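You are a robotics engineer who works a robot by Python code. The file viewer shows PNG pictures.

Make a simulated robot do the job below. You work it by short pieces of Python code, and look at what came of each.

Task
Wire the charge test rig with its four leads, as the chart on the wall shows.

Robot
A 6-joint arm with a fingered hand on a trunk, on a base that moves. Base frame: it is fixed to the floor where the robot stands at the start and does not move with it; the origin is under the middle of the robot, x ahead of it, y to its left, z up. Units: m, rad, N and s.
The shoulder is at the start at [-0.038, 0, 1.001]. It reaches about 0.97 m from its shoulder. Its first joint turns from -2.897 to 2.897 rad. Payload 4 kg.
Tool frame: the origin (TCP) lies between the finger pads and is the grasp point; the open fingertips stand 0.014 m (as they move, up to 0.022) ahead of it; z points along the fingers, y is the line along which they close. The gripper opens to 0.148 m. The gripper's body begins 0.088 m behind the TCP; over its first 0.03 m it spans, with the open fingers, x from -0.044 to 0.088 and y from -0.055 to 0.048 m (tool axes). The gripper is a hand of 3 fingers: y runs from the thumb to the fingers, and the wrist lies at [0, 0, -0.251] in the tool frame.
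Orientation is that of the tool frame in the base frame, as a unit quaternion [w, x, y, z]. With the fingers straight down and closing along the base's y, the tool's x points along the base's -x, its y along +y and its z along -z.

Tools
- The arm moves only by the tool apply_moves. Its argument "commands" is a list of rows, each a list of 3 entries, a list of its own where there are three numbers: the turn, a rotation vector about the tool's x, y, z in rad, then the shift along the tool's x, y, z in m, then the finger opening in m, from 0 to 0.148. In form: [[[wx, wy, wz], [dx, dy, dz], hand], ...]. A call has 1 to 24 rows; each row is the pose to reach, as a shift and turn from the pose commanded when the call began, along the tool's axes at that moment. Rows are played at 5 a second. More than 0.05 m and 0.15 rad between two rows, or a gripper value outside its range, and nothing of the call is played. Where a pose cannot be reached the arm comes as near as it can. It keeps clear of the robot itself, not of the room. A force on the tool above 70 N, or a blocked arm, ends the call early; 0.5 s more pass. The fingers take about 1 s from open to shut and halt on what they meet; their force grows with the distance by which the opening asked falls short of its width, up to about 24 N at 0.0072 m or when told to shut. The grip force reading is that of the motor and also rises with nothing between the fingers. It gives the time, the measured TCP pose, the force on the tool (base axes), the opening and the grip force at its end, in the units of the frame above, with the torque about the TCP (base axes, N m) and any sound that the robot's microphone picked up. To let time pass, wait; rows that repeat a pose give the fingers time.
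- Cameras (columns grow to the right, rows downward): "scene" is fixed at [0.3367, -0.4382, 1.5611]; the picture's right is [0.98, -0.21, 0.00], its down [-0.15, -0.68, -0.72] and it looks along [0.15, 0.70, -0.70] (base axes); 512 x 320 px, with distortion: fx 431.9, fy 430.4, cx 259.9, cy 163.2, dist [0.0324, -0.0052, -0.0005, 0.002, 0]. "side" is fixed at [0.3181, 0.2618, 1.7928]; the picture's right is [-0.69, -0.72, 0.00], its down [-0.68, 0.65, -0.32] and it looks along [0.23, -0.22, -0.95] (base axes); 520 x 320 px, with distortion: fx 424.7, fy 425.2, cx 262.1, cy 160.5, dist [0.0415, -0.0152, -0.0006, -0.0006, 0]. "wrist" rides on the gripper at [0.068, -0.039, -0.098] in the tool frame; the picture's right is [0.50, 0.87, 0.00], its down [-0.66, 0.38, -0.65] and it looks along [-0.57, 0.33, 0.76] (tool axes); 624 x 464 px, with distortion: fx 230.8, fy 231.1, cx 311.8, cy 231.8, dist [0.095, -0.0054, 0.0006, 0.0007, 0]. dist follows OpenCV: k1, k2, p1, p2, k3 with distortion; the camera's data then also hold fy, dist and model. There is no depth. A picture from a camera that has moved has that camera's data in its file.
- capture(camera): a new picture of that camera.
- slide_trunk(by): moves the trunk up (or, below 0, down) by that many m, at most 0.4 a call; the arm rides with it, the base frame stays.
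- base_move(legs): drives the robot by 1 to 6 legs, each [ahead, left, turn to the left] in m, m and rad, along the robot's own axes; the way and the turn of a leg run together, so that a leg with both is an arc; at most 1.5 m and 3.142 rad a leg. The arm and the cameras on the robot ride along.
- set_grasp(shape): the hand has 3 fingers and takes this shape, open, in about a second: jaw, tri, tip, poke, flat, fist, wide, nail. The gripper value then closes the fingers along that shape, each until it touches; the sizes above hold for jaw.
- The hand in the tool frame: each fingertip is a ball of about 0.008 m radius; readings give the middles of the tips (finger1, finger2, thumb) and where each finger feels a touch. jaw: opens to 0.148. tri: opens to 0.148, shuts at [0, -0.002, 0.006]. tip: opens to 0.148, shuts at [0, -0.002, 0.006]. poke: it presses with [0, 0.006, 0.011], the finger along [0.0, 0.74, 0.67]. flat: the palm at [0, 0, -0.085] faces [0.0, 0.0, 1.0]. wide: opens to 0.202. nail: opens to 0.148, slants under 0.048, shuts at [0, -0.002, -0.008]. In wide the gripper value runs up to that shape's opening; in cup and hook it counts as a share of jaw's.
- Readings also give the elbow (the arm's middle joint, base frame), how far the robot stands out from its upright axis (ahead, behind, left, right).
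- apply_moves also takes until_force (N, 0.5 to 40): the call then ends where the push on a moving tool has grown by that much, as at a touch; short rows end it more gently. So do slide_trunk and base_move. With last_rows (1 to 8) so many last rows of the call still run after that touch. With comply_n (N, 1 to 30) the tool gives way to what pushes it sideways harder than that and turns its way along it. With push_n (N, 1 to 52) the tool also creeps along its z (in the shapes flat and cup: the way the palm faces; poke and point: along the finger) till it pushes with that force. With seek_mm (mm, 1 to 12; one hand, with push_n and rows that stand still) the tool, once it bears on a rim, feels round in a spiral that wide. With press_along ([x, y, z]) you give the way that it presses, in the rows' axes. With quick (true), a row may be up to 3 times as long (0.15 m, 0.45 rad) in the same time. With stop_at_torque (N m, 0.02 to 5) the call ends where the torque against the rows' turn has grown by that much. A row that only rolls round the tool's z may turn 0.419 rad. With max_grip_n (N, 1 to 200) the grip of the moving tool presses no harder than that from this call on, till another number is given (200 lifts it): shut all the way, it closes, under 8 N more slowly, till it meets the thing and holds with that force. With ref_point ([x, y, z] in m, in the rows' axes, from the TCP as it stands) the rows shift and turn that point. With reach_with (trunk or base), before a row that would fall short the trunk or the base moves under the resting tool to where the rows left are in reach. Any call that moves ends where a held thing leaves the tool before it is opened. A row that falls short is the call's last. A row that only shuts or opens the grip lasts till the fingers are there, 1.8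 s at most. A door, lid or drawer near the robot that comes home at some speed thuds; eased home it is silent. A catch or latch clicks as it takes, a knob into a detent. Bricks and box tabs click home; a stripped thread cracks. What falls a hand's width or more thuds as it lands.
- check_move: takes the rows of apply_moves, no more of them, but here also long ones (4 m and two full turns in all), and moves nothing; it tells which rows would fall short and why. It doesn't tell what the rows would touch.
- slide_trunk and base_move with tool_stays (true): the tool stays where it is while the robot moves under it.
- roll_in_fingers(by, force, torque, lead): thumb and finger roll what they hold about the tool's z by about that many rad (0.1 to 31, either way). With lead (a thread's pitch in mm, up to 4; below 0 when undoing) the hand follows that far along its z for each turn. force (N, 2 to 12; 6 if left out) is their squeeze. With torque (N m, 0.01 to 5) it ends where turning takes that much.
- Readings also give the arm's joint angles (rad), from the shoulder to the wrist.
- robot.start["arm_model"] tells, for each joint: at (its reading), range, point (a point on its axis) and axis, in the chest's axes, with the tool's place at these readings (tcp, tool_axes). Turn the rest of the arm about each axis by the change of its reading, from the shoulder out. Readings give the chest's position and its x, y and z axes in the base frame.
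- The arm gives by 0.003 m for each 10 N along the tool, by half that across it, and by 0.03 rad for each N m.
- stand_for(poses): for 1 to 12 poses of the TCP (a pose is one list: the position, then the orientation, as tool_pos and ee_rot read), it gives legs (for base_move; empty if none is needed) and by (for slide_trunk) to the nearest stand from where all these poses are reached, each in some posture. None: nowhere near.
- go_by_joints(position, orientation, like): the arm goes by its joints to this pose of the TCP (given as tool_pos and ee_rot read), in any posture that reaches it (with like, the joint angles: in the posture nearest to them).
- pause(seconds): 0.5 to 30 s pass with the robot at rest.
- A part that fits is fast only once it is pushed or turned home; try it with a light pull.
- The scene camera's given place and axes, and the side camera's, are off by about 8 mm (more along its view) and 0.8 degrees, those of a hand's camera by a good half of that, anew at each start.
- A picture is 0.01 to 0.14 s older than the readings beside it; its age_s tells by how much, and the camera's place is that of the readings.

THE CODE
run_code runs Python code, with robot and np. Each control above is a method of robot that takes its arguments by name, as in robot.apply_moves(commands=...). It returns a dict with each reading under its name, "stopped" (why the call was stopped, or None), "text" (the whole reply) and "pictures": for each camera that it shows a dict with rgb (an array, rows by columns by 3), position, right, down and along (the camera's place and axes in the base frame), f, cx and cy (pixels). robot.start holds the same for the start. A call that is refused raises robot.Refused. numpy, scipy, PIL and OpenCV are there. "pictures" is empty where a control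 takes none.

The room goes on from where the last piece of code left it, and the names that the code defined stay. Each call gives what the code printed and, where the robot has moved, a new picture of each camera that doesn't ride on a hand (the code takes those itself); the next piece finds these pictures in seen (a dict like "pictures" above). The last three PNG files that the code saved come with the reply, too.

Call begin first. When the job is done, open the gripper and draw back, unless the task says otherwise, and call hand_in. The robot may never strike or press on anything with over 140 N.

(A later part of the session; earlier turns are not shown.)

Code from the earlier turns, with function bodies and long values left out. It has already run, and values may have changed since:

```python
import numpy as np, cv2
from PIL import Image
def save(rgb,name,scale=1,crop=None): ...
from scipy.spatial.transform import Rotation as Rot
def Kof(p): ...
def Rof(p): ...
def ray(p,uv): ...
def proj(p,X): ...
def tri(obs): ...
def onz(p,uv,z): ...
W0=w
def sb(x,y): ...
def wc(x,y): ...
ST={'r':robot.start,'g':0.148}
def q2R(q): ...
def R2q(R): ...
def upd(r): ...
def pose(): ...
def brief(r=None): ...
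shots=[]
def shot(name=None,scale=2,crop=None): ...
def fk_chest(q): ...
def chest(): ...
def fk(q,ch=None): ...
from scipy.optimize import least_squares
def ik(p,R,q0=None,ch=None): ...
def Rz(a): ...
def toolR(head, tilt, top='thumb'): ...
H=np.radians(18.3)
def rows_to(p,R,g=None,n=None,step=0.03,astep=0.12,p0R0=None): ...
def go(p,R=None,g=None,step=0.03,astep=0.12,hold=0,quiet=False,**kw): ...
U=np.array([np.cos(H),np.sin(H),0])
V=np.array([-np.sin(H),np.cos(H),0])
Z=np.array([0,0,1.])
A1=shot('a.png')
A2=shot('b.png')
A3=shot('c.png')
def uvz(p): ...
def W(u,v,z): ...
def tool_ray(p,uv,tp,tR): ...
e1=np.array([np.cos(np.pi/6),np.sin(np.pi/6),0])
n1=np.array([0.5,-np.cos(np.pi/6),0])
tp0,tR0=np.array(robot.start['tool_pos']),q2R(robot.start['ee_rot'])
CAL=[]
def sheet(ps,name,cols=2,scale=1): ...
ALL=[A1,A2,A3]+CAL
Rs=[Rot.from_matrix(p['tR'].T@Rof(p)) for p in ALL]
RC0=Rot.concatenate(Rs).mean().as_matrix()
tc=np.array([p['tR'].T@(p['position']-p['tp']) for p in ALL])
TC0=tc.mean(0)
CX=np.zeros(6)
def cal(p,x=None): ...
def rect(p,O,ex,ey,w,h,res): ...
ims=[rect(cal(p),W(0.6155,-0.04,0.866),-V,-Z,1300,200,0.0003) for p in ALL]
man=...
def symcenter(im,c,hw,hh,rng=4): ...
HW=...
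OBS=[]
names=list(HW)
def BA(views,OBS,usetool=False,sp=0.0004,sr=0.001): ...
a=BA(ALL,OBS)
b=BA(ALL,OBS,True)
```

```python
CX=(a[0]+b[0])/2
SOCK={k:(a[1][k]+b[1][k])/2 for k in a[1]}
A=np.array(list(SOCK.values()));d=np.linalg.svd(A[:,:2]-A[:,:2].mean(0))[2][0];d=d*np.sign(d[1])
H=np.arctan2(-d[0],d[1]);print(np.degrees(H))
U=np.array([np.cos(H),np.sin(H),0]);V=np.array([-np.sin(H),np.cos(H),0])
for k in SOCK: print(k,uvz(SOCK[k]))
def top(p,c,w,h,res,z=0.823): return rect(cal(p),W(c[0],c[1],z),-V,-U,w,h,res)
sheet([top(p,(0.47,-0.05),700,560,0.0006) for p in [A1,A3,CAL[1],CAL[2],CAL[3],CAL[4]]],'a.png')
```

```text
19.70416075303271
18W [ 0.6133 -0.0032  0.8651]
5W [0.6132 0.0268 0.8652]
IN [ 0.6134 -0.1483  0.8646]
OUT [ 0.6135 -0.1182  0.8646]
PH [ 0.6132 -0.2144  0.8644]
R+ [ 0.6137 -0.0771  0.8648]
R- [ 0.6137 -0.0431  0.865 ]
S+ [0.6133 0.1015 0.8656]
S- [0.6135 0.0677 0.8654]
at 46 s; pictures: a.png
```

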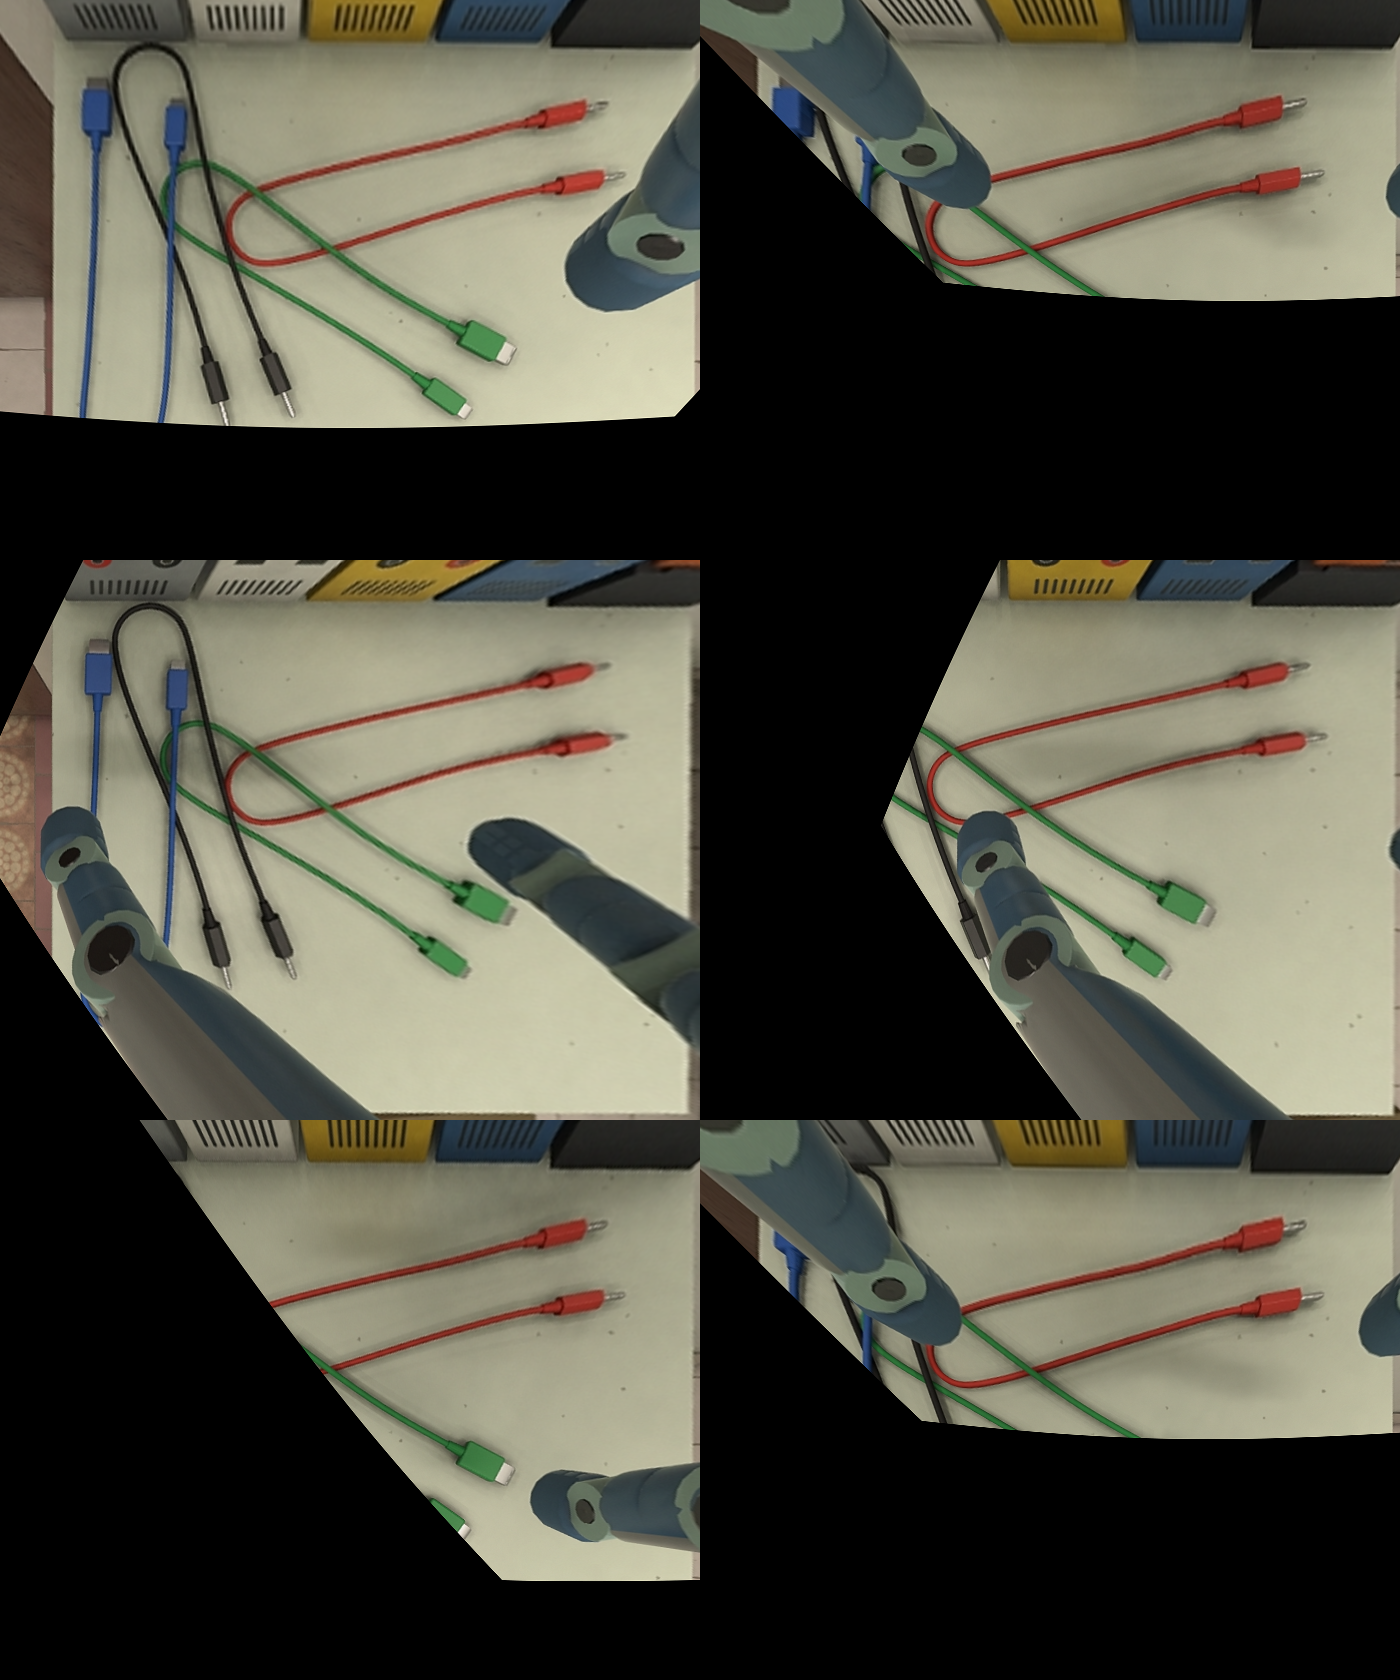

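```python
go(W(0.47,-0.12,0.90),toolR(H,np.radians(20),'f1'))
SH={}
for sh in ['jaw','tri','tip']:
    r=upd(robot.set_grasp(shape=sh))
    r=upd(robot.apply_moves(commands=[[[0,0,0],[0,0,0],0.02]]*2));ST['g']=0.02
    print(sh,r['fingertips'],r['gripper_width']);SH[sh]=shot()
r=upd(robot.apply_moves(commands=[[[0,0,0],[0,0,0],0.0]]*2));ST['g']=0.0;print(r['fingertips'],r['gripper_width'],r['finger_force']);SH['tip0']=shot()
sheet(list(SH.values()),'a.png')
```

```text
at [0.4835 0.0456 0.8982] err mm [ 0.5607  0.1066 -1.8   ] rot err [-0.0013  0.0038  0.0044] F [-0.3, 0.5, 0.5] w 0.1475 J [-0.037, 0.14, 0.0, 1.471, 0.119, 0.956, 0.682] stop None
jaw [[0.012, 0.0064, 0.0039], [-0.011, 0.0067, 0.0038], [0.0002, -0.0171, 0.005]] 0.0207
tri [[0.0152, 0.0092, 0.0059], [-0.0152, 0.0092, 0.0062], [-0.0003, -0.0181, 0.0062]] 0.0203
tip [[0.0152, 0.0087, 0.005], [-0.0152, 0.0089, 0.0051], [-0.0001, -0.0175, 0.0059]] 0.0218
[[0.0047, 0.0029, 0.0066], [-0.0048, 0.0027, 0.0059], [0.0004, -0.0058, 0.0056]] 0.0001 23.7
at 63 s; pictures: scene, side, a.png
```

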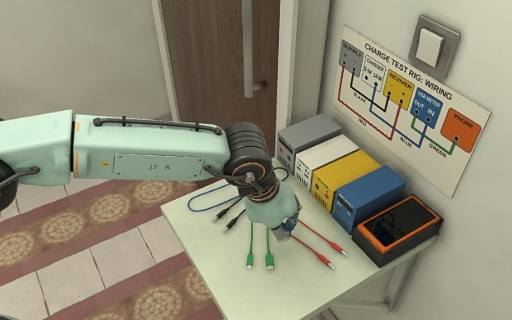

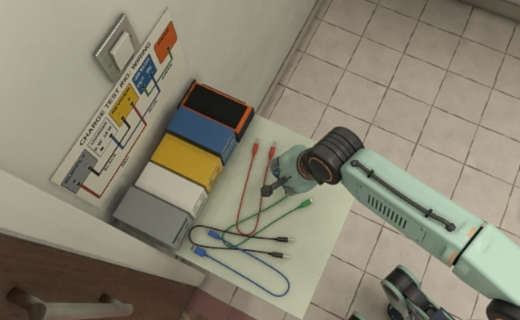

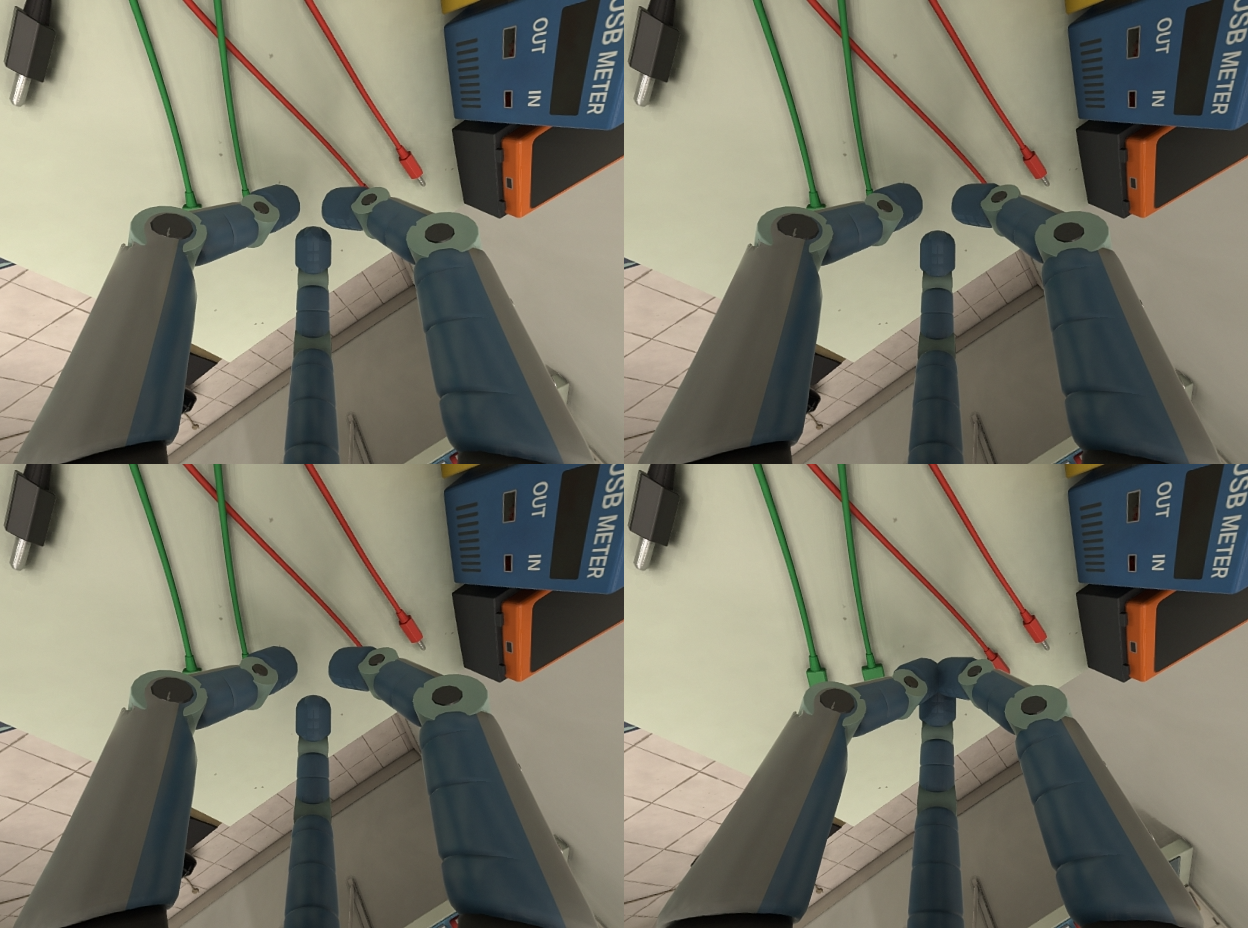

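```python
def cam_tool():
    R=Rot.from_rotvec(CX[3:6]).as_matrix()@RC0
    return {'position':TC0+CX[:3],'right':R[:,0],'down':R[:,1],'along':R[:,2],'f':W0['f'],'fy':W0['fy'],'cx':W0['cx'],'cy':W0['cy'],'dist':W0['dist']}
CT=cam_tool();print(CT)
e3=np.array([0,-1.,0]);n3=np.array([1.,0,0])
for nm,u1,u3 in [('open d',(1046,288),(212,283)),('open m',(1116,447),(149,436)),('tip10 d',(731,398),(543,421)),('tip10 m',(864,467),(379,460))]:
    o,d=ray(CT,wc(*u1));X=o+d*(0.009-o@n1)/(d@n1)
    o,d=ray(CT,wc(*u3));Y=o+d*(0.009-o@n3)/(d@n3);print(nm,round(X@e1,4),round(X[2],4),'| thumb',round(Y@e3,4),round(Y[2],4))
go(W(0.44,-0.19,0.86),toolR(H,0,'f1'),g=0.02)
r=go(W(0.44,-0.19,0.825),step=0.002,until_force=2.0)
r=upd(robot.pause(seconds=0.6));print(r['text'])
p,R=pose();print(np.array(r['fingertips'])@R.T+p)
T1=shot('a.png')
```

```text
{'position': array([ 0.0642, -0.0377, -0.0906]), 'right': array([0.5025, 0.8645, 0.0074]), 'down': array([-0.6513,  0.3842, -0.6544]), 'along': array([-0.5686,  0.324 ,  0.7561]), 'f': 230.8, 'fy': 231.1, 'cx': 311.8, 'cy': 231.8, 'dist': array([ 0.095 , -0.0054,  0.0006,  0.0007,  0.    ])}
open d 0.0764 -0.0171 | thumb 0.0772 -0.0177
open m 0.0655 -0.048 | thumb 0.0662 -0.0477
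tip10 d 0.0293 -0.0096 | thumb 0.025 -0.0151
tip10 m 0.044 -0.0393 | thumb 0.0463 -0.0398
  at [ 0.481  -0.0303  0.8592] err mm [ 2.7026  0.2228 -0.8   ] rot err [ 0.0036  0.0017 -0.0028] F [-0.4, 0.4, 0.6] w 0.0202 J [0.059, 0.382, 0.0, 1.152, 0.017, 1.363, 0.646] stop None
  ! ['touch: [-, [-0.0136, 0.0084, 0.0158], -]', "stopped in row 15: the force on the tool changed by as much as was asked; the commanded pose now lies on the row's line, as far along as the tool got"]
  at [ 0.4794 -0.0304  0.8352] err mm [ 1.1026  0.1228 10.2   ] rot err [ 0.0008 -0.0018 -0.0018] F [0.3, 0.9, -0.1] w 0.0203 J [0.061, 0.387, 0.0, 1.211, 0.017, 1.299, 0.644] stop stopped in row 15: the force on the tool changed by as much as was asked; the commanded pose now lies on the row's line, as far along as the tool got
t: 68.3
tool_pos: [0.4795, -0.0304, 0.8352]
ee_rot: [-0.002, 0.908, 0.418, 0.001]
wrist_force: [-0.5, -0.1, -0.3]
mean force: [0.01, 0.11, 0.29]
moment: [-0.04, -0.01, 0.01]
gripper_width: 0.0208
finger_force: 0.1
shape: tip
fingertips: [[0.0147, 0.0091, 0.0063], [-0.0156, 0.0085, 0.0063], [0.0009, -0.0173, 0.007]]
joint angles: [0.061, 0.387, 0.0, 1.211, 0.017, 1.299, 0.644]
elbow: [0.1353, -0.0117, 1.1392]
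trunk travel left (down, up): [-0.017, 0.3]
robot x, y, heading: [-0.0991, 0.0017, 0.001]
stands out: [0.64, 0.309, 0.348, 0.26]
chest position: [-0.1439, 0.0004, 0.8702]
chest axes: [[0.97, 0.0, -0.2431], [0.0, 1.0, 0.0], [0.2431, 0.0, 0.97]]
[[ 0.496  -0.0251  0.8289]
 [ 0.4758 -0.0478  0.8288]
 [ 0.4669 -0.0184  0.8283]]
at 68 s; pictures: scene, side, a.png
```

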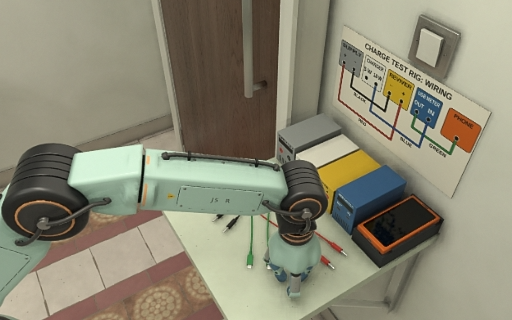

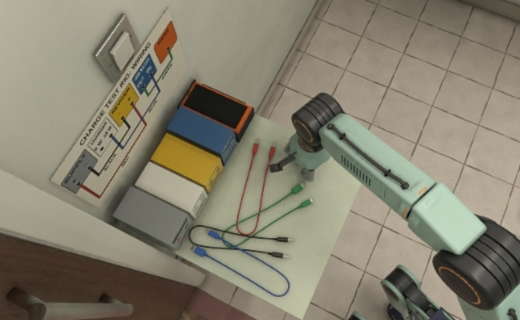

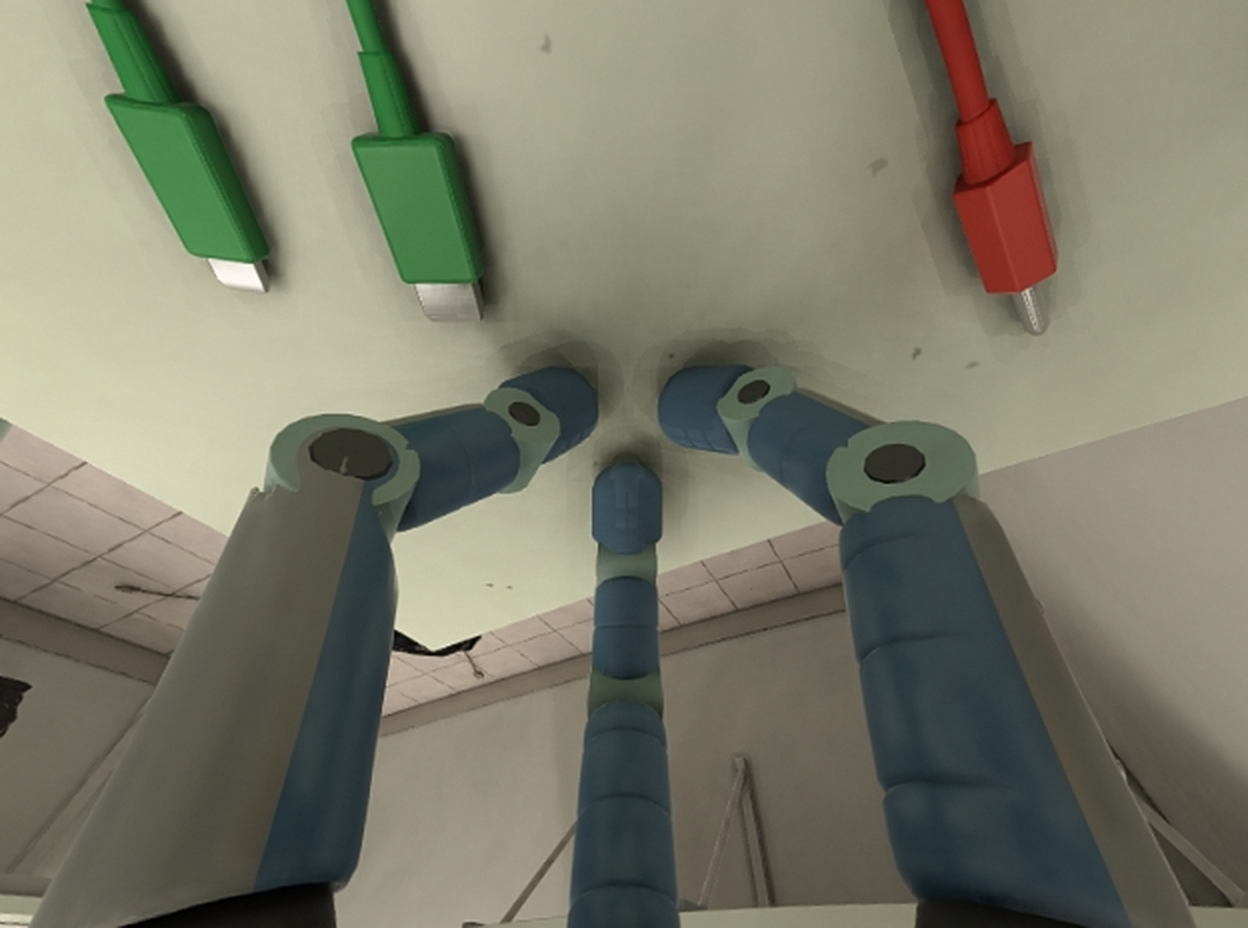

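```python
ZT=0.8195
go(W(0.44,-0.19,0.90))
ALL2=ALL+[T1,SH['tip']]
specks=[onz(cal(T1),wc(*uv),ZT) for uv in [(546,43),(877,166),(916,353),(971,365),(670,356)]]+[onz(cal(A3),wc(*uv),ZT) for uv in [(673,48),(857,199)]]
print(uvz(specks))
tiles=[];OB2=list(OBS)
for j,s in enumerate(specks):
    row=[]
    for i,p in enumerate(ALL2):
        im=rect(cal(p),s,-V,-U,61,61,0.0002)
        g=cv2.GaussianBlur(im.astype('f4').mean(2),(0,0),2.5);bg=cv2.GaussianBlur(im.astype('f4').mean(2),(0,0),12)
        d=(bg-g);y,x=np.unravel_index(d[12:-12,12:-12].argmax(),(37,37));y+=12;x+=12
        ok=im.min()>40 and d[y,x]>6 and np.percentile(im.mean(2),10)>0.85*np.median(im.mean(2)) and np.median(im[...,1])>110
        im=im.copy()
        if ok:
            wgt=np.clip(d-0.4*d[y,x],0,None);yy,xx=np.mgrid[:61,:61];wgt[(yy-y)**2+(xx-x)**2>144]=0
            x=(wgt*xx).sum()/wgt.sum();y=(wgt*yy).sum()/wgt.sum()
            X=s-V*(x-30)*0.0002-U*(y-30)*0.0002
            OB2.append((i,'k%d'%j,proj(cal(p),X)[0]));im[int(round(y)),int(round(x))]=[255,0,0]
        row.append(im)
    tiles.append(np.hstack(row))
save(np.vstack(tiles),'a.png',2)
from collections import Counter
cnt=Counter(o[1] for o in OB2);OB2=[o for o in OB2 if cnt[o[1]]>=3]
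a=BA(ALL2,OB2);b=BA(ALL2,OB2,True)
```

```text
at [ 0.4779 -0.0305  0.8997] err mm [-0.3974  0.0228 -0.3   ] rot err [0. 0. 0.] F [-0.6, 0.0, -0.2] w 0.021 J [0.063, 0.367, 0.0, 1.061, 0.017, 1.47, 0.646] stop None
[[ 0.4673 -0.1206  0.8195]
 [ 0.5112 -0.1658  0.8195]
 [ 0.5123 -0.2106  0.8195]
 [ 0.5227 -0.2207  0.8195]
 [ 0.4608 -0.181   0.8195]
 [ 0.4676 -0.1204  0.8195]
 [ 0.5082 -0.0552  0.8195]]
cost 27.771018145670773 cam [-0.0032  0.0018  0.0069  0.0077 -0.0057 -0.0039] sd [0.0003 0.0002 0.0008 0.0008 0.001  0.0017]
view deltas mm/mrad
 [[-0.05  0.11 -0.32  0.36  0.21 -0.12]
 [-0.69  0.06  0.58 -0.29  0.18 -1.31]
 [-0.04 -0.32 -0.52  1.21  0.91 -1.4 ]
 [ 0.09 -0.58  0.05 -0.48 -0.63 -0.2 ]
 [ 0.07  0.04  0.46 -0.2  -0.13  0.03]
 [-0.01  0.24 -0.22  0.03 -0.02  0.85]
 [ 0.41 -0.15 -0.43 -0.91 -0.28  0.35]
 [ 0.26 -0.02  0.52 -0.16 -0.42  0.14]
 [-0.06  0.08  0.41 -0.66 -0.38  0.86]
 [ 0.12  0.09 -0.22  0.23  0.04 -0.06]
 [-0.39  0.19 -0.04  0.19  0.34  0.05]]
18W [ 0.6137 -0.0036  0.8646] [0.0004 0.0003 0.0009]
5W [0.6137 0.0264 0.8646] [0.0004 0.0003 0.0009]
IN [ 0.6138 -0.1489  0.8644] [0.0005 0.0003 0.0009]
OUT [ 0.6137 -0.1188  0.8645] [0.0005 0.0003 0.0009]
PH [ 0.6137 -0.215   0.8643] [0.0006 0.0004 0.0009]
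R+ [ 0.6141 -0.0777  0.8644] [0.0004 0.0003 0.0009]
R- [ 0.6141 -0.0436  0.8645] [0.0004 0.0003 0.0009]
S+ [0.6137 0.1014 0.8648] [0.0005 0.0004 0.001 ]
S- [0.6139 0.0674 0.8646] [0.0005 0.0004 0.0009]
k0 [ 0.4673 -0.1209  0.8198] [0.0003 0.0002 0.0009]
k1 [ 0.5111 -0.1654  0.8195] [0.0004 0.0003 0.0009]
k2 [ 0.5122 -0.2098  0.8196] [0.0004 0.0003 0.0009]
k3 [ 0.5226 -0.2198  0.8197] [0.0004 0.0004 0.0009]
k4 [ 0.4614 -0.1807  0.8195] [0.0004 0.0003 0.001 ]
k5 [ 0.4673 -0.1209  0.8198] [0.0003 0.0002 0.0009]
k6 [ 0.5078 -0.0561  0.8196] [0.0003 0.0002 0.0009]
cost 28.476633844324283 cam [-0.0025  0.002   0.0061  0.0068 -0.005  -0.0005] sd [0.0003 0.0002 0.001  0.0008 0.001  0.0017]
view deltas mm/mrad
 [[-0.11  0.36 -0.2   0.9   0.21  0.07]
 [-0.37 -0.46 -0.19 -0.49  0.69 -1.74]
 [ 0.03 -0.24 -0.58  1.39  0.72 -1.17]
 [ 0.04 -0.78 -0.05  0.13 -0.33 -0.42]
 [-0.35  0.18  0.54 -0.28  0.32 -0.06]
 [-0.55  0.05  0.19 -0.46  0.41  0.7 ]
 [ 0.51 -0.35 -0.05 -0.99 -0.36  0.4 ]
 [ 0.17  0.08  0.29 -0.23 -0.5   0.14]
 [ 0.12  0.28  0.1  -0.4  -0.4   0.86]
 [-0.02  0.02 -0.12  0.11  0.08 -0.11]
 [ 0.57  0.53  0.08  0.39 -0.41  0.04]]
18W [ 0.6128 -0.0029  0.8657] [0.0004 0.0003 0.001 ]
5W [0.6129 0.0271 0.8658] [0.0004 0.0004 0.001 ]
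IN [ 0.6126 -0.1478  0.8652] [0.0005 0.0003 0.001 ]
OUT [ 0.6125 -0.1178  0.8653] [0.0005 0.0003 0.001 ]
PH [ 0.6123 -0.2138  0.865 ] [0.0006 0.0004 0.001 ]
R+ [ 0.613  -0.0768  0.8654] [0.0004 0.0003 0.001 ]
R- [ 0.6131 -0.0428  0.8656] [0.0004 0.0003 0.001 ]
S+ [0.6131 0.1018 0.8662] [0.0005 0.0005 0.0011]
S- [0.6132 0.068  0.8659] [0.0005 0.0004 0.001 ]
k0 [ 0.4665 -0.1194  0.8207] [0.0003 0.0003 0.0011]
k1 [ 0.51   -0.164   0.8203] [0.0004 0.0003 0.0011]
k2 [ 0.511  -0.2082  0.8204] [0.0004 0.0003 0.0011]
k3 [ 0.5213 -0.2182  0.8205] [0.0004 0.0004 0.0011]
k4 [ 0.4603 -0.1791  0.8202] [0.0004 0.0003 0.0011]
k5 [ 0.4665 -0.1194  0.8206] [0.0003 0.0003 0.0011]
k6 [ 0.507  -0.0549  0.8206] [0.0003 0.0003 0.001 ]
at 70 s; pictures: scene, side, a.png
```

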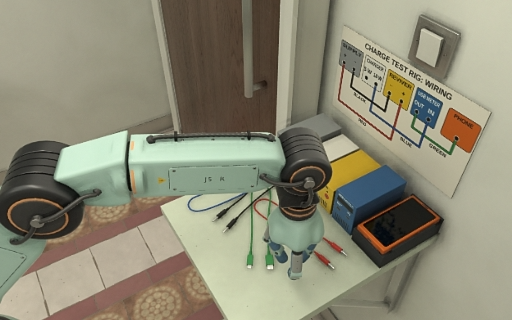

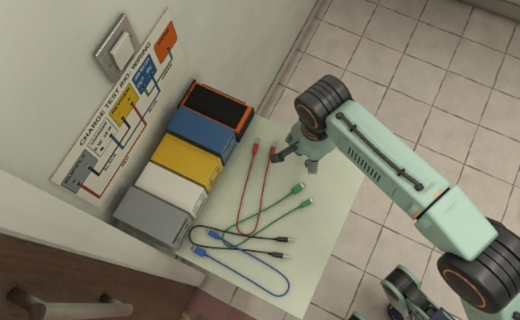

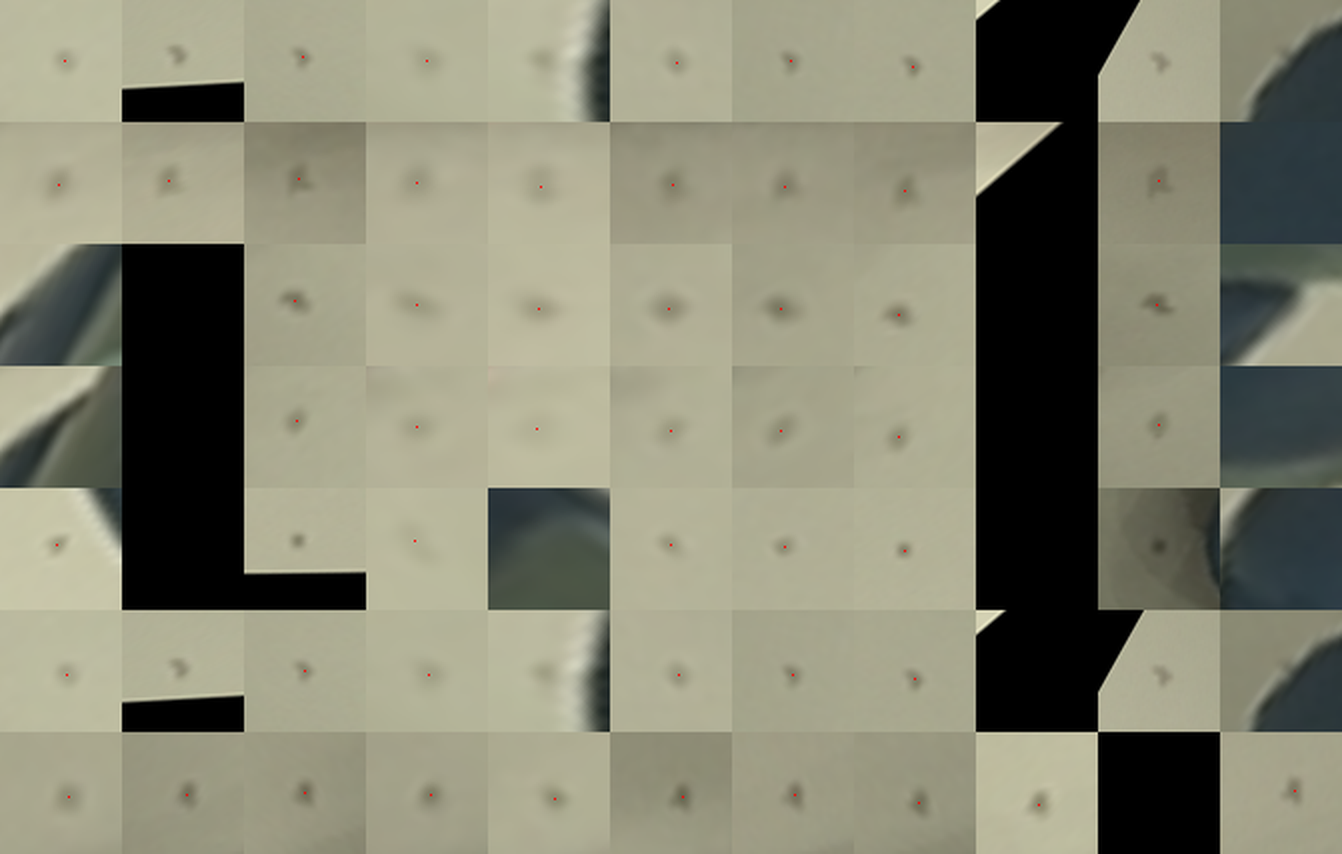

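```python
CX=(a[0]+b[0])/2;CT=cam_tool();ZT=0.820
SOCK={k:W(0.6133,(uvz(a[1][k])[1]+uvz(b[1][k])[1])/2,0.865) for k in names}
# plug frame: origin at the body's front face centre, x forward, z up
DIM={'B':dict(L=.025,w=.009,h=.009,ml=.014,mw=.004,mh=.004),'A':dict(L=.025,w=.016,h=.008,ml=.008,mw=.012,mh=.0045),'C':dict(L=.024,w=.012,h=.0065,ml=.006,mw=.0083,mh=.0026)}
def box(x0,x1,w,h): return np.array([[x,y,z] for x in (x0,x1) for y in (-w/2,w/2) for z in (-h/2,h/2)])
EDG=[(i,j) for i in range(8) for j in range(i+1,8) if bin(i^j).count('1')==1]
def vis_edges(B,camp):
    c=B.mean(0);hs=(B.max(0)-B.min(0))/2;out=[]
    for i,j in EDG:
        m=(B[i]+B[j])/2;fs=[]
        for ax in range(3):
            if abs(B[i][ax]-B[j][ax])<1e-9:
                s=np.sign(m[ax]-c[ax]);fs.append(s*(camp[ax]-m[ax])>0)
        if any(fs): out.append((B[i],B[j],not all(fs)))
    return out
def plug_edges(k,camp,D=None):
    D=D or DIM[k];E=vis_edges(box(-D['L'],0,D['w'],D['h']),camp)
    if k=='B':
        n=np.cross([1,0,0],camp);n/=np.linalg.norm(n);r=D['mw']/2;x=np.array([1.,0,0])
        E+=[(n*r,n*r+x*(D['ml']-r),True),(-n*r,-n*r+x*(D['ml']-r),True),(x*D['ml']+n*r*.5,x*D['ml']-n*r*.5,True)]
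    else: E+=[e for e in vis_edges(box(0,D['ml'],D['mw'],D['mh']),camp) if e[0][0]+e[1][0]>0]
    return E
from PIL import ImageDraw
def overlay(c,k,P,R,half=45,scale=7,extra=[],center=None,D=None,draw=True):
    ctr=proj(c,P-R[:,0]*0.005 if center is None else center)[0];x0=int(ctr[0])-half;y0=int(ctr[1])-half
    im=Image.fromarray(c['rgb']).crop((x0,y0,x0+2*half,y0+2*half)).resize((2*half*scale,)*2,Image.BICUBIC);d=ImageDraw.Draw(im)
    f=lambda X:[tuple(q) for q in (proj(c,X)-[x0,y0]+.5)*scale-.5]
    if draw and k:
        for A_,B_,s in plug_edges(k,R.T@(c['position']-P),D): d.line(f([P+R@(A_+(B_-A_)*t) for t in np.linspace(0,1,4)]),fill=(255,255,0) if s else (0,255,255),width=1)
    for X in extra:
        X=np.atleast_2d(X)
        if len(X)==1: x,y=f(X)[0];d.line([x-6,y,x+6,y],fill=(255,0,255));d.line([x,y-6,x,y+6],fill=(255,0,255))
        else: d.line(f(X),fill=(255,0,255))
    overlay.o=(x0,y0,scale)
    return np.array(im)
def edge_meas(c,k,P,R,D=None,rng=2.5,mask=None):
    img=cv2.GaussianBlur(c['rgb'].astype('f4'),(0,0),0.5);out=[];camp=R.T@(c['position']-P)
    for ei,(A_,B_,s) in enumerate(plug_edges(k,camp,D)):
        if not s: continue
        uv=proj(c,[P+R@A_,P+R@B_]);ln=np.linalg.norm(uv[1]-uv[0])
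        if ln<1: continue
        t=(uv[1]-uv[0])/ln;n=np.array([-t[1],t[0]]);m=max(1,int(ln/2.5))
        for a_ in 0.15+0.7*(np.arange(m)+.5)/m:
            X=A_+(B_-A_)*a_
            if mask is not None and mask(X): continue
            q=proj(c,P+R@X)[0];ss=np.arange(-rng,rng+.01,.125)
            if not(4<q[0]<img.shape[1]-5 and 4<q[1]<img.shape[0]-5): continue
            pts=(q+ss[:,None]*n).astype('f4');sm=lambda pp:cv2.remap(img,pp[None,:,0].astype('f4'),pp[None,:,1].astype('f4'),cv2.INTER_CUBIC)[0]
            a1,a0=sm(pts+n*.5),sm(pts-n*.5)
            d=a1-a0;dm=d.mean(1,keepdims=True);g=np.sqrt(4*((d-dm)**2).sum(1)+1.0*dm[:,0]**2)
            i=g.argmax()
            if 0<i<len(ss)-1 and g[i]>8: out.append((ei,a_,q+n*ss[i],n))
    return out,camp
def plugR(head,pitch=0,roll=0): return Rot.from_euler('ZYX',[head,-pitch,roll]).as_matrix()
def fit_table(cs,k,P,head,dims=(),iters=4,free_z=False,mask=None):
    D=dict(DIM[k]);x=np.r_[P[0],P[1],head,[D[d] for d in dims],[0,0] if free_z else []]
    def un(x):
        DD=dict(D);DD.update(dict(zip(dims,x[3:3+len(dims)])))
        return np.array([x[0],x[1],ZT+DD['h']/2+(x[-2] if free_z else 0)]),plugR(x[2],x[-1] if free_z else 0),DD
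    for it in range(iters):
        Pp,R,DD=un(x);ms=[edge_meas(c,k,Pp,R,DD,rng=3 if it<2 else 1.5,mask=mask) for c in cs]
        def f(x):
            Pp,R,DD=un(x);res=[]
            for c,(m,camp) in zip(cs,ms):
                if not m: continue
                E=plug_edges(k,camp,DD);X=np.array([E[e][0]+(E[e][1]-E[e][0])*a_ for e,a_,_,_ in m])
                res.append(((proj(c,X@R.T+Pp)-np.array([q for _,_,q,_ in m]))*np.array([n for *_,n in m])).sum(1))
            return np.concatenate(res)
        s=least_squares(f,x,x_scale=0.001,loss='cauchy',f_scale=0.5);x=s.x
    Pp,R,DD=un(x);print(k,'uvz',uvz(Pp),'head-H',np.degrees(x[2]-H).round(1),{d:round(float(DD[d])*1000,2) for d in dims},'n',len(s.fun),'med',np.median(abs(s.fun)).round(2),x[-2:] if free_z else '')
    return Pp,x[2],DD
def t2w(x,y): return W(0.47-(y-279.5)*0.0006,-0.05-(x-349.5)*0.0006,0.824)
def init(front,rear):
    a_,b_=t2w(*front),t2w(*rear);d=a_-b_;return a_,np.arctan2(d[1],d[0])
PL={'r1':('B',)+init((603,178),(562,185)),'gA':('A',)+init((500,352),(465,331)),'gC':('C',)+init((461,406),(428,385))}
tiles=[]
for nm,(k,Pp,hd) in PL.items():
    cs=[cal(p) for p in [T1,A1,CAL[2],CAL[3]]+([A3,CAL[4]] if k=='B' else [])]
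    Pp,hd,DD=fit_table(cs,k,Pp,hd,dims=('L','w','h','ml','mw')+(() if k=='B' else ('mh',)),iters=6);PL[nm]=(k,Pp,hd)
    tiles+=[overlay(cs[0],k,Pp,plugR(hd),70,4,D=DD),overlay(cs[3],k,Pp,plugR(hd),35,8,D=DD),overlay(cs[1],k,Pp,plugR(hd),35,8,D=DD)]
sheet(tiles,'a.png',cols=3)
```

```text
B uvz [ 0.5308 -0.2008  0.8231] head-H -80.0 {'L': 22.5, 'w': 8.67, 'h': 6.12, 'ml': 15.55, 'mw': 2.84} n 197 med 0.3 
Traceback (most recent call last):
  File "code17", line 79, in <module>
    Pp,hd,DD=fit_table(cs,k,Pp,hd,dims=('L','w','h','ml','mw')+(() if k=='B' else ('mh',)),iters=6);PL[nm]=(k,Pp,hd)
             ~~~~~~~~~^^^^^^^^^^^^^^^^^^^^^^^^^^^^^^^^^^^^^^^^^^^^^^^^^^^^^^^^^^^^^^^^^^^^^^^^^^^^^
  File "code17", line 69, in fit_table
    s=least_squares(f,x,x_scale=0.001,loss='cauchy',f_scale=0.5);x=s.x
  File "code17", line 66, in f
    E=plug_edges(k,camp,DD);X=np.array([E[e][0]+(E[e][1]-E[e][0])*a_ for e,a_,_,_ in m])
                                        ~^^^
IndexError: list index out of range
at 70 s; pictures: none, as the robot has not moved
```

```python
def norm_pt(X,D):
    if X[0]>1e-9: return (1,X/np.array([D['ml'],D['mw'],D['mh']]))
    return (0,X/np.array([D['L'],D['w'],D['h']]))
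def denorm(t,Y,D,k):
    return Y*(np.array([D['ml'],D['mw'],D['mw'] if k=='B' else D['mh']]) if t else np.array([D['L'],D['w'],D['h']]))
def edge_meas(c,k,P,R,D=None,rng=2.5,mask=None,lum=1.0):
    D=D or DIM[k]
    if k=='B': D=dict(D,mh=D['mw'])
    img=cv2.GaussianBlur(c['rgb'].astype('f4'),(0,0),0.5);out=[];camp=R.T@(c['position']-P)
    sm=lambda pp:cv2.remap(img,pp[None,:,0].astype('f4'),pp[None,:,1].astype('f4'),cv2.INTER_CUBIC)[0]
    for A_,B_,s in plug_edges(k,camp,D):
        if not s: continue
        uv=proj(c,[P+R@A_,P+R@B_]);ln=np.linalg.norm(uv[1]-uv[0])
        if ln<1: continue
        t=(uv[1]-uv[0])/ln;n=np.array([-t[1],t[0]]);m=max(1,int(ln/2.5))
        for a_ in 0.15+0.7*(np.arange(m)+.5)/m:
            X=A_+(B_-A_)*a_
            if mask is not None and mask(X): continue
            q=proj(c,P+R@X)[0];ss=np.arange(-rng,rng+.01,.125)
            if not(4<q[0]<img.shape[1]-5 and 4<q[1]<img.shape[0]-5): continue
            pts=q+ss[:,None]*n;a1,a0=sm(pts+n*.5),sm(pts-n*.5)
            if X[0]>1e-9 or lum>=1:
                d=a1-a0;dm=d.mean(1,keepdims=True);g=np.sqrt(4*((d-dm)**2).sum(1)+dm[:,0]**2)
            else:
                g=200*np.linalg.norm(a1/(a1.sum(1,keepdims=True)+60)-a0/(a0.sum(1,keepdims=True)+60),axis=1)*3
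            i=g.argmax()
            if 0<i<len(ss)-1 and g[i]>8: out.append(norm_pt(X,D)+(q+n*ss[i],n))
    return out
def eres(c,m,k,Pp,R,DD):
    if not m: return np.zeros(0)
    X=np.array([denorm(t,Y,DD,k) for t,Y,_,_ in m])
    return ((proj(c,X@R.T+Pp)-np.array([q for _,_,q,_ in m]))*np.array([n for *_,n in m])).sum(1)
def fit_table(cs,k,P,head,dims=(),iters=4,free_z=False,mask=None,lum=1):
    D=dict(DIM[k]);x=np.r_[P[0],P[1],head,[D[d] for d in dims],[0,0] if free_z else []]
    def un(x):
        DD=dict(D);DD.update(dict(zip(dims,x[3:3+len(dims)])))
        return np.array([x[0],x[1],ZT+DD['h']/2+(x[-2] if free_z else 0)]),plugR(x[2],x[-1] if free_z else 0),DD
    for it in range(iters):
        Pp,R,DD=un(x);ms=[edge_meas(c,k,Pp,R,DD,rng=3 if it<2 else 1.5,mask=mask,lum=lum) for c in cs]
        s=least_squares(lambda x:np.concatenate([eres(c,m,k,*un(x)) for c,m in zip(cs,ms)]),x,x_scale=0.001,loss='cauchy',f_scale=0.5);x=s.x
    Pp,R,DD=un(x);print(k,'uvz',uvz(Pp),'head-H',np.degrees(x[2]-H).round(1),{d:round(float(DD[d])*1000,2) for d in dims},'n',len(s.fun),'med',np.median(abs(s.fun)).round(2),x[-2:] if free_z else '')
    return Pp,x[2],DD
PL={'r1':('B',)+init((603,178),(562,185)),'gA':('A',)+init((500,352),(465,331)),'gC':('C',)+init((461,406),(428,385))}
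tiles=[]
for nm,(k,Pp,hd) in PL.items():
    cs=[cal(p) for p in [T1,A1,CAL[2],CAL[3]]+([A3,CAL[4]] if k=='B' else [])]
    Pp,hd,DD=fit_table(cs,k,Pp,hd,dims=('L','w','h','ml','mw')+(() if k=='B' else ('mh',)),iters=6,lum=0);PL[nm]=(k,Pp,hd)
    tiles+=[overlay(cs[0],k,Pp,plugR(hd),70,4,D=DD),overlay(cs[3],k,Pp,plugR(hd),35,8,D=DD),overlay(cs[1],k,Pp,plugR(hd),35,8,D=DD)]
sheet(tiles,'a.png',cols=3)
```

```text
B uvz [ 0.5304 -0.2     0.8235] head-H -79.9 {'L': 21.61, 'w': 8.24, 'h': 7.08, 'ml': 14.7, 'mw': 2.83} n 194 med 0.33 
A uvz [ 0.4275 -0.1385  0.8233] head-H -117.5 {'L': 22.68, 'w': 15.49, 'h': 6.67, 'ml': 8.11, 'mw': 10.38, 'mh': 8.2} n 262 med 0.25 
C uvz [ 0.3933 -0.1154  0.8234] head-H -125.2 {'L': 23.0, 'w': 10.57, 'h': 6.82, 'ml': 4.85, 'mw': 8.59, 'mh': 9.87} n 232 med 0.28
at 70 s; pictures: a.png
```

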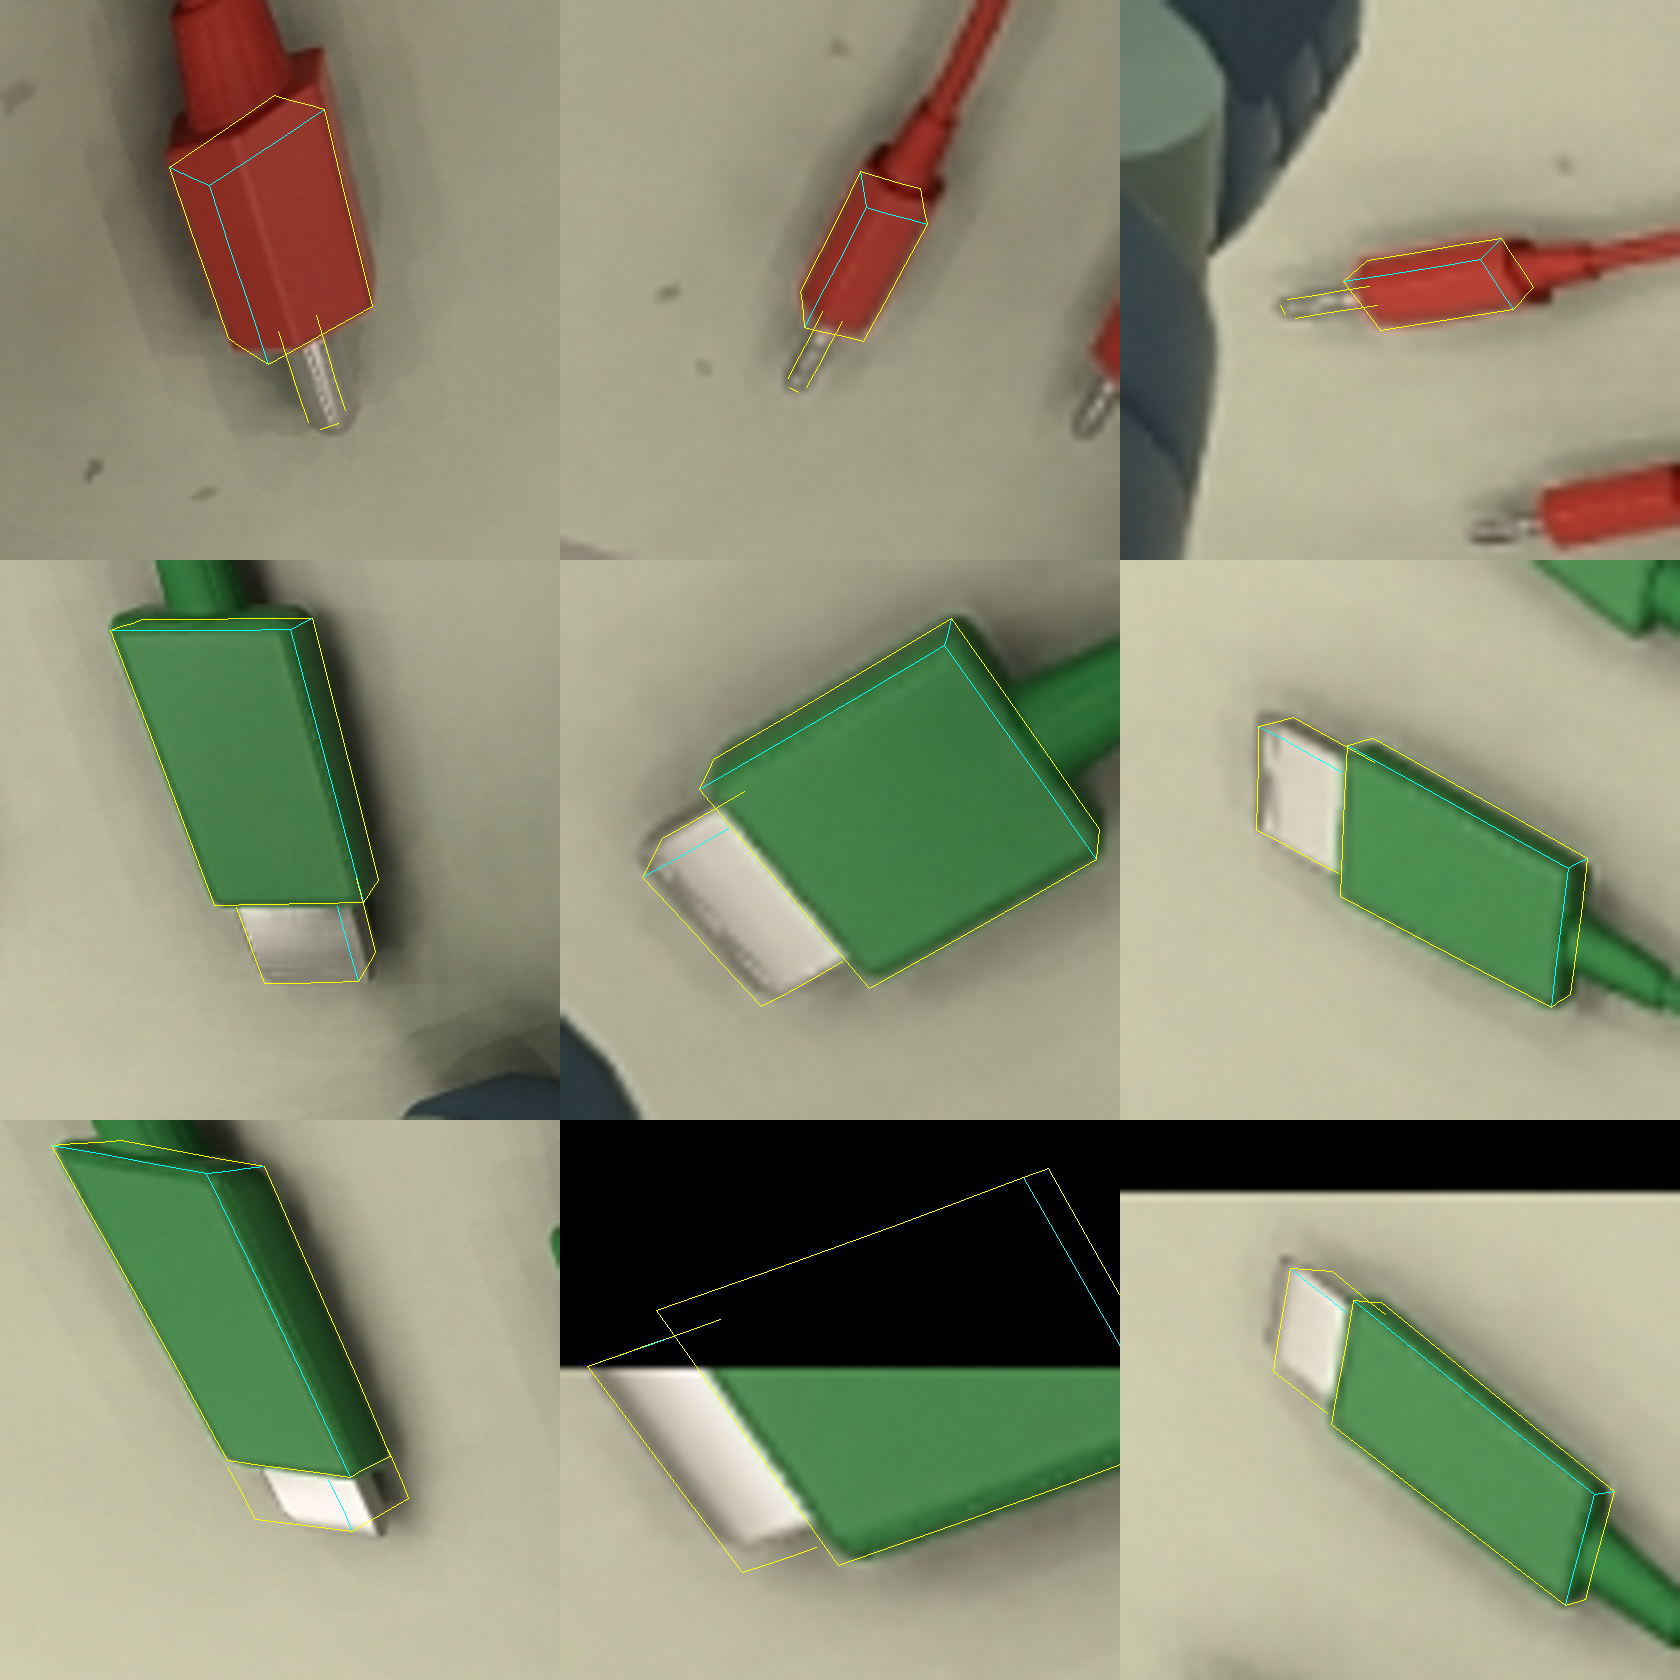

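```python
DIM={'B':dict(L=.024,w=.0085,h=.0085,ml=.015,mw=.004,mh=.004),'A':dict(L=.0235,w=.0157,h=.0072,ml=.009,mw=.012,mh=.0045),'C':dict(L=.0235,w=.0108,h=.0066,ml=.006,mw=.0083,mh=.0026)}
EZ=np.array([0,0,1.])
def tcp_for(Pp,R,r): return Pp-R@(-0.5*r*e1+0.006*EZ)
def fwd(hd): return np.array([np.cos(hd),np.sin(hd),0])
k,P1,hd=PL['r1'];TH=np.radians(45)
R=toolR(hd,TH,'f1');pin=P1-fwd(hd)*0.0195;pin[2]=ZT+0.009
T=tcp_for(pin,R,0.0144);print(T)
print(ik(T,R)); 
for f in np.linspace(0,1,5): print(ik(T+(W(0.56,-0.077,0.88)-T)*f,toolR(hd+(H-hd)*f,TH,'f1'),q0=[0,.3,0,1.5,0,.8,1]))
go(T+Z*0.07,R,g=0.02)
go(T+Z*0.02,R,step=0.015)
s1=shot('a.png')
```

```text
[0.5575 0.0067 0.8383]
(array([-0.2938,  0.4793,  0.    ,  1.2719, -0.9425,  1.142 ,  2.7882]), 5.130099067739342e-11)
(array([-0.2938,  0.4793,  0.    ,  1.2719, -0.9425,  1.142 ,  2.7882]), 5.05929000347738e-14)
(array([-0.2994,  0.3343,  0.    ,  1.4984, -1.0149,  0.856 ,  2.6405]), 2.0517498648344724e-11)
(array([-0.2677,  0.2274,  0.    ,  1.6423, -1.0018,  0.5659,  2.386 ]), 7.519378579914544e-09)
(array([-0.2038,  0.1672,  0.    ,  1.7011, -0.6245,  0.3074,  1.7585]), 7.350540504541818e-11)
(array([-0.1273,  0.164 ,  0.    ,  1.6691,  0.4319,  0.3227,  0.4564]), 6.641131511623862e-16)
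  at [0.556  0.0068 0.9079] err mm [-1.5192  0.1006 -0.4338] rot err [-0.005  -0.0027  0.0076] F [-0.9, 0.5, 0.4] w 0.021 J [-0.305, 0.422, 0.0, 1.171, -0.899, 1.243, 2.655] stop None
  at [0.5572 0.0075 0.858 ] err mm [-0.3192  0.8006 -0.3338] rot err [-0.0055  0.0009 -0.0027] F [0.2, 0.3, 0.5] w 0.021 J [-0.298, 0.466, 0.0, 1.241, -0.932, 1.175, 2.754] stop None
at 75 s; pictures: scene, side, a.png
```

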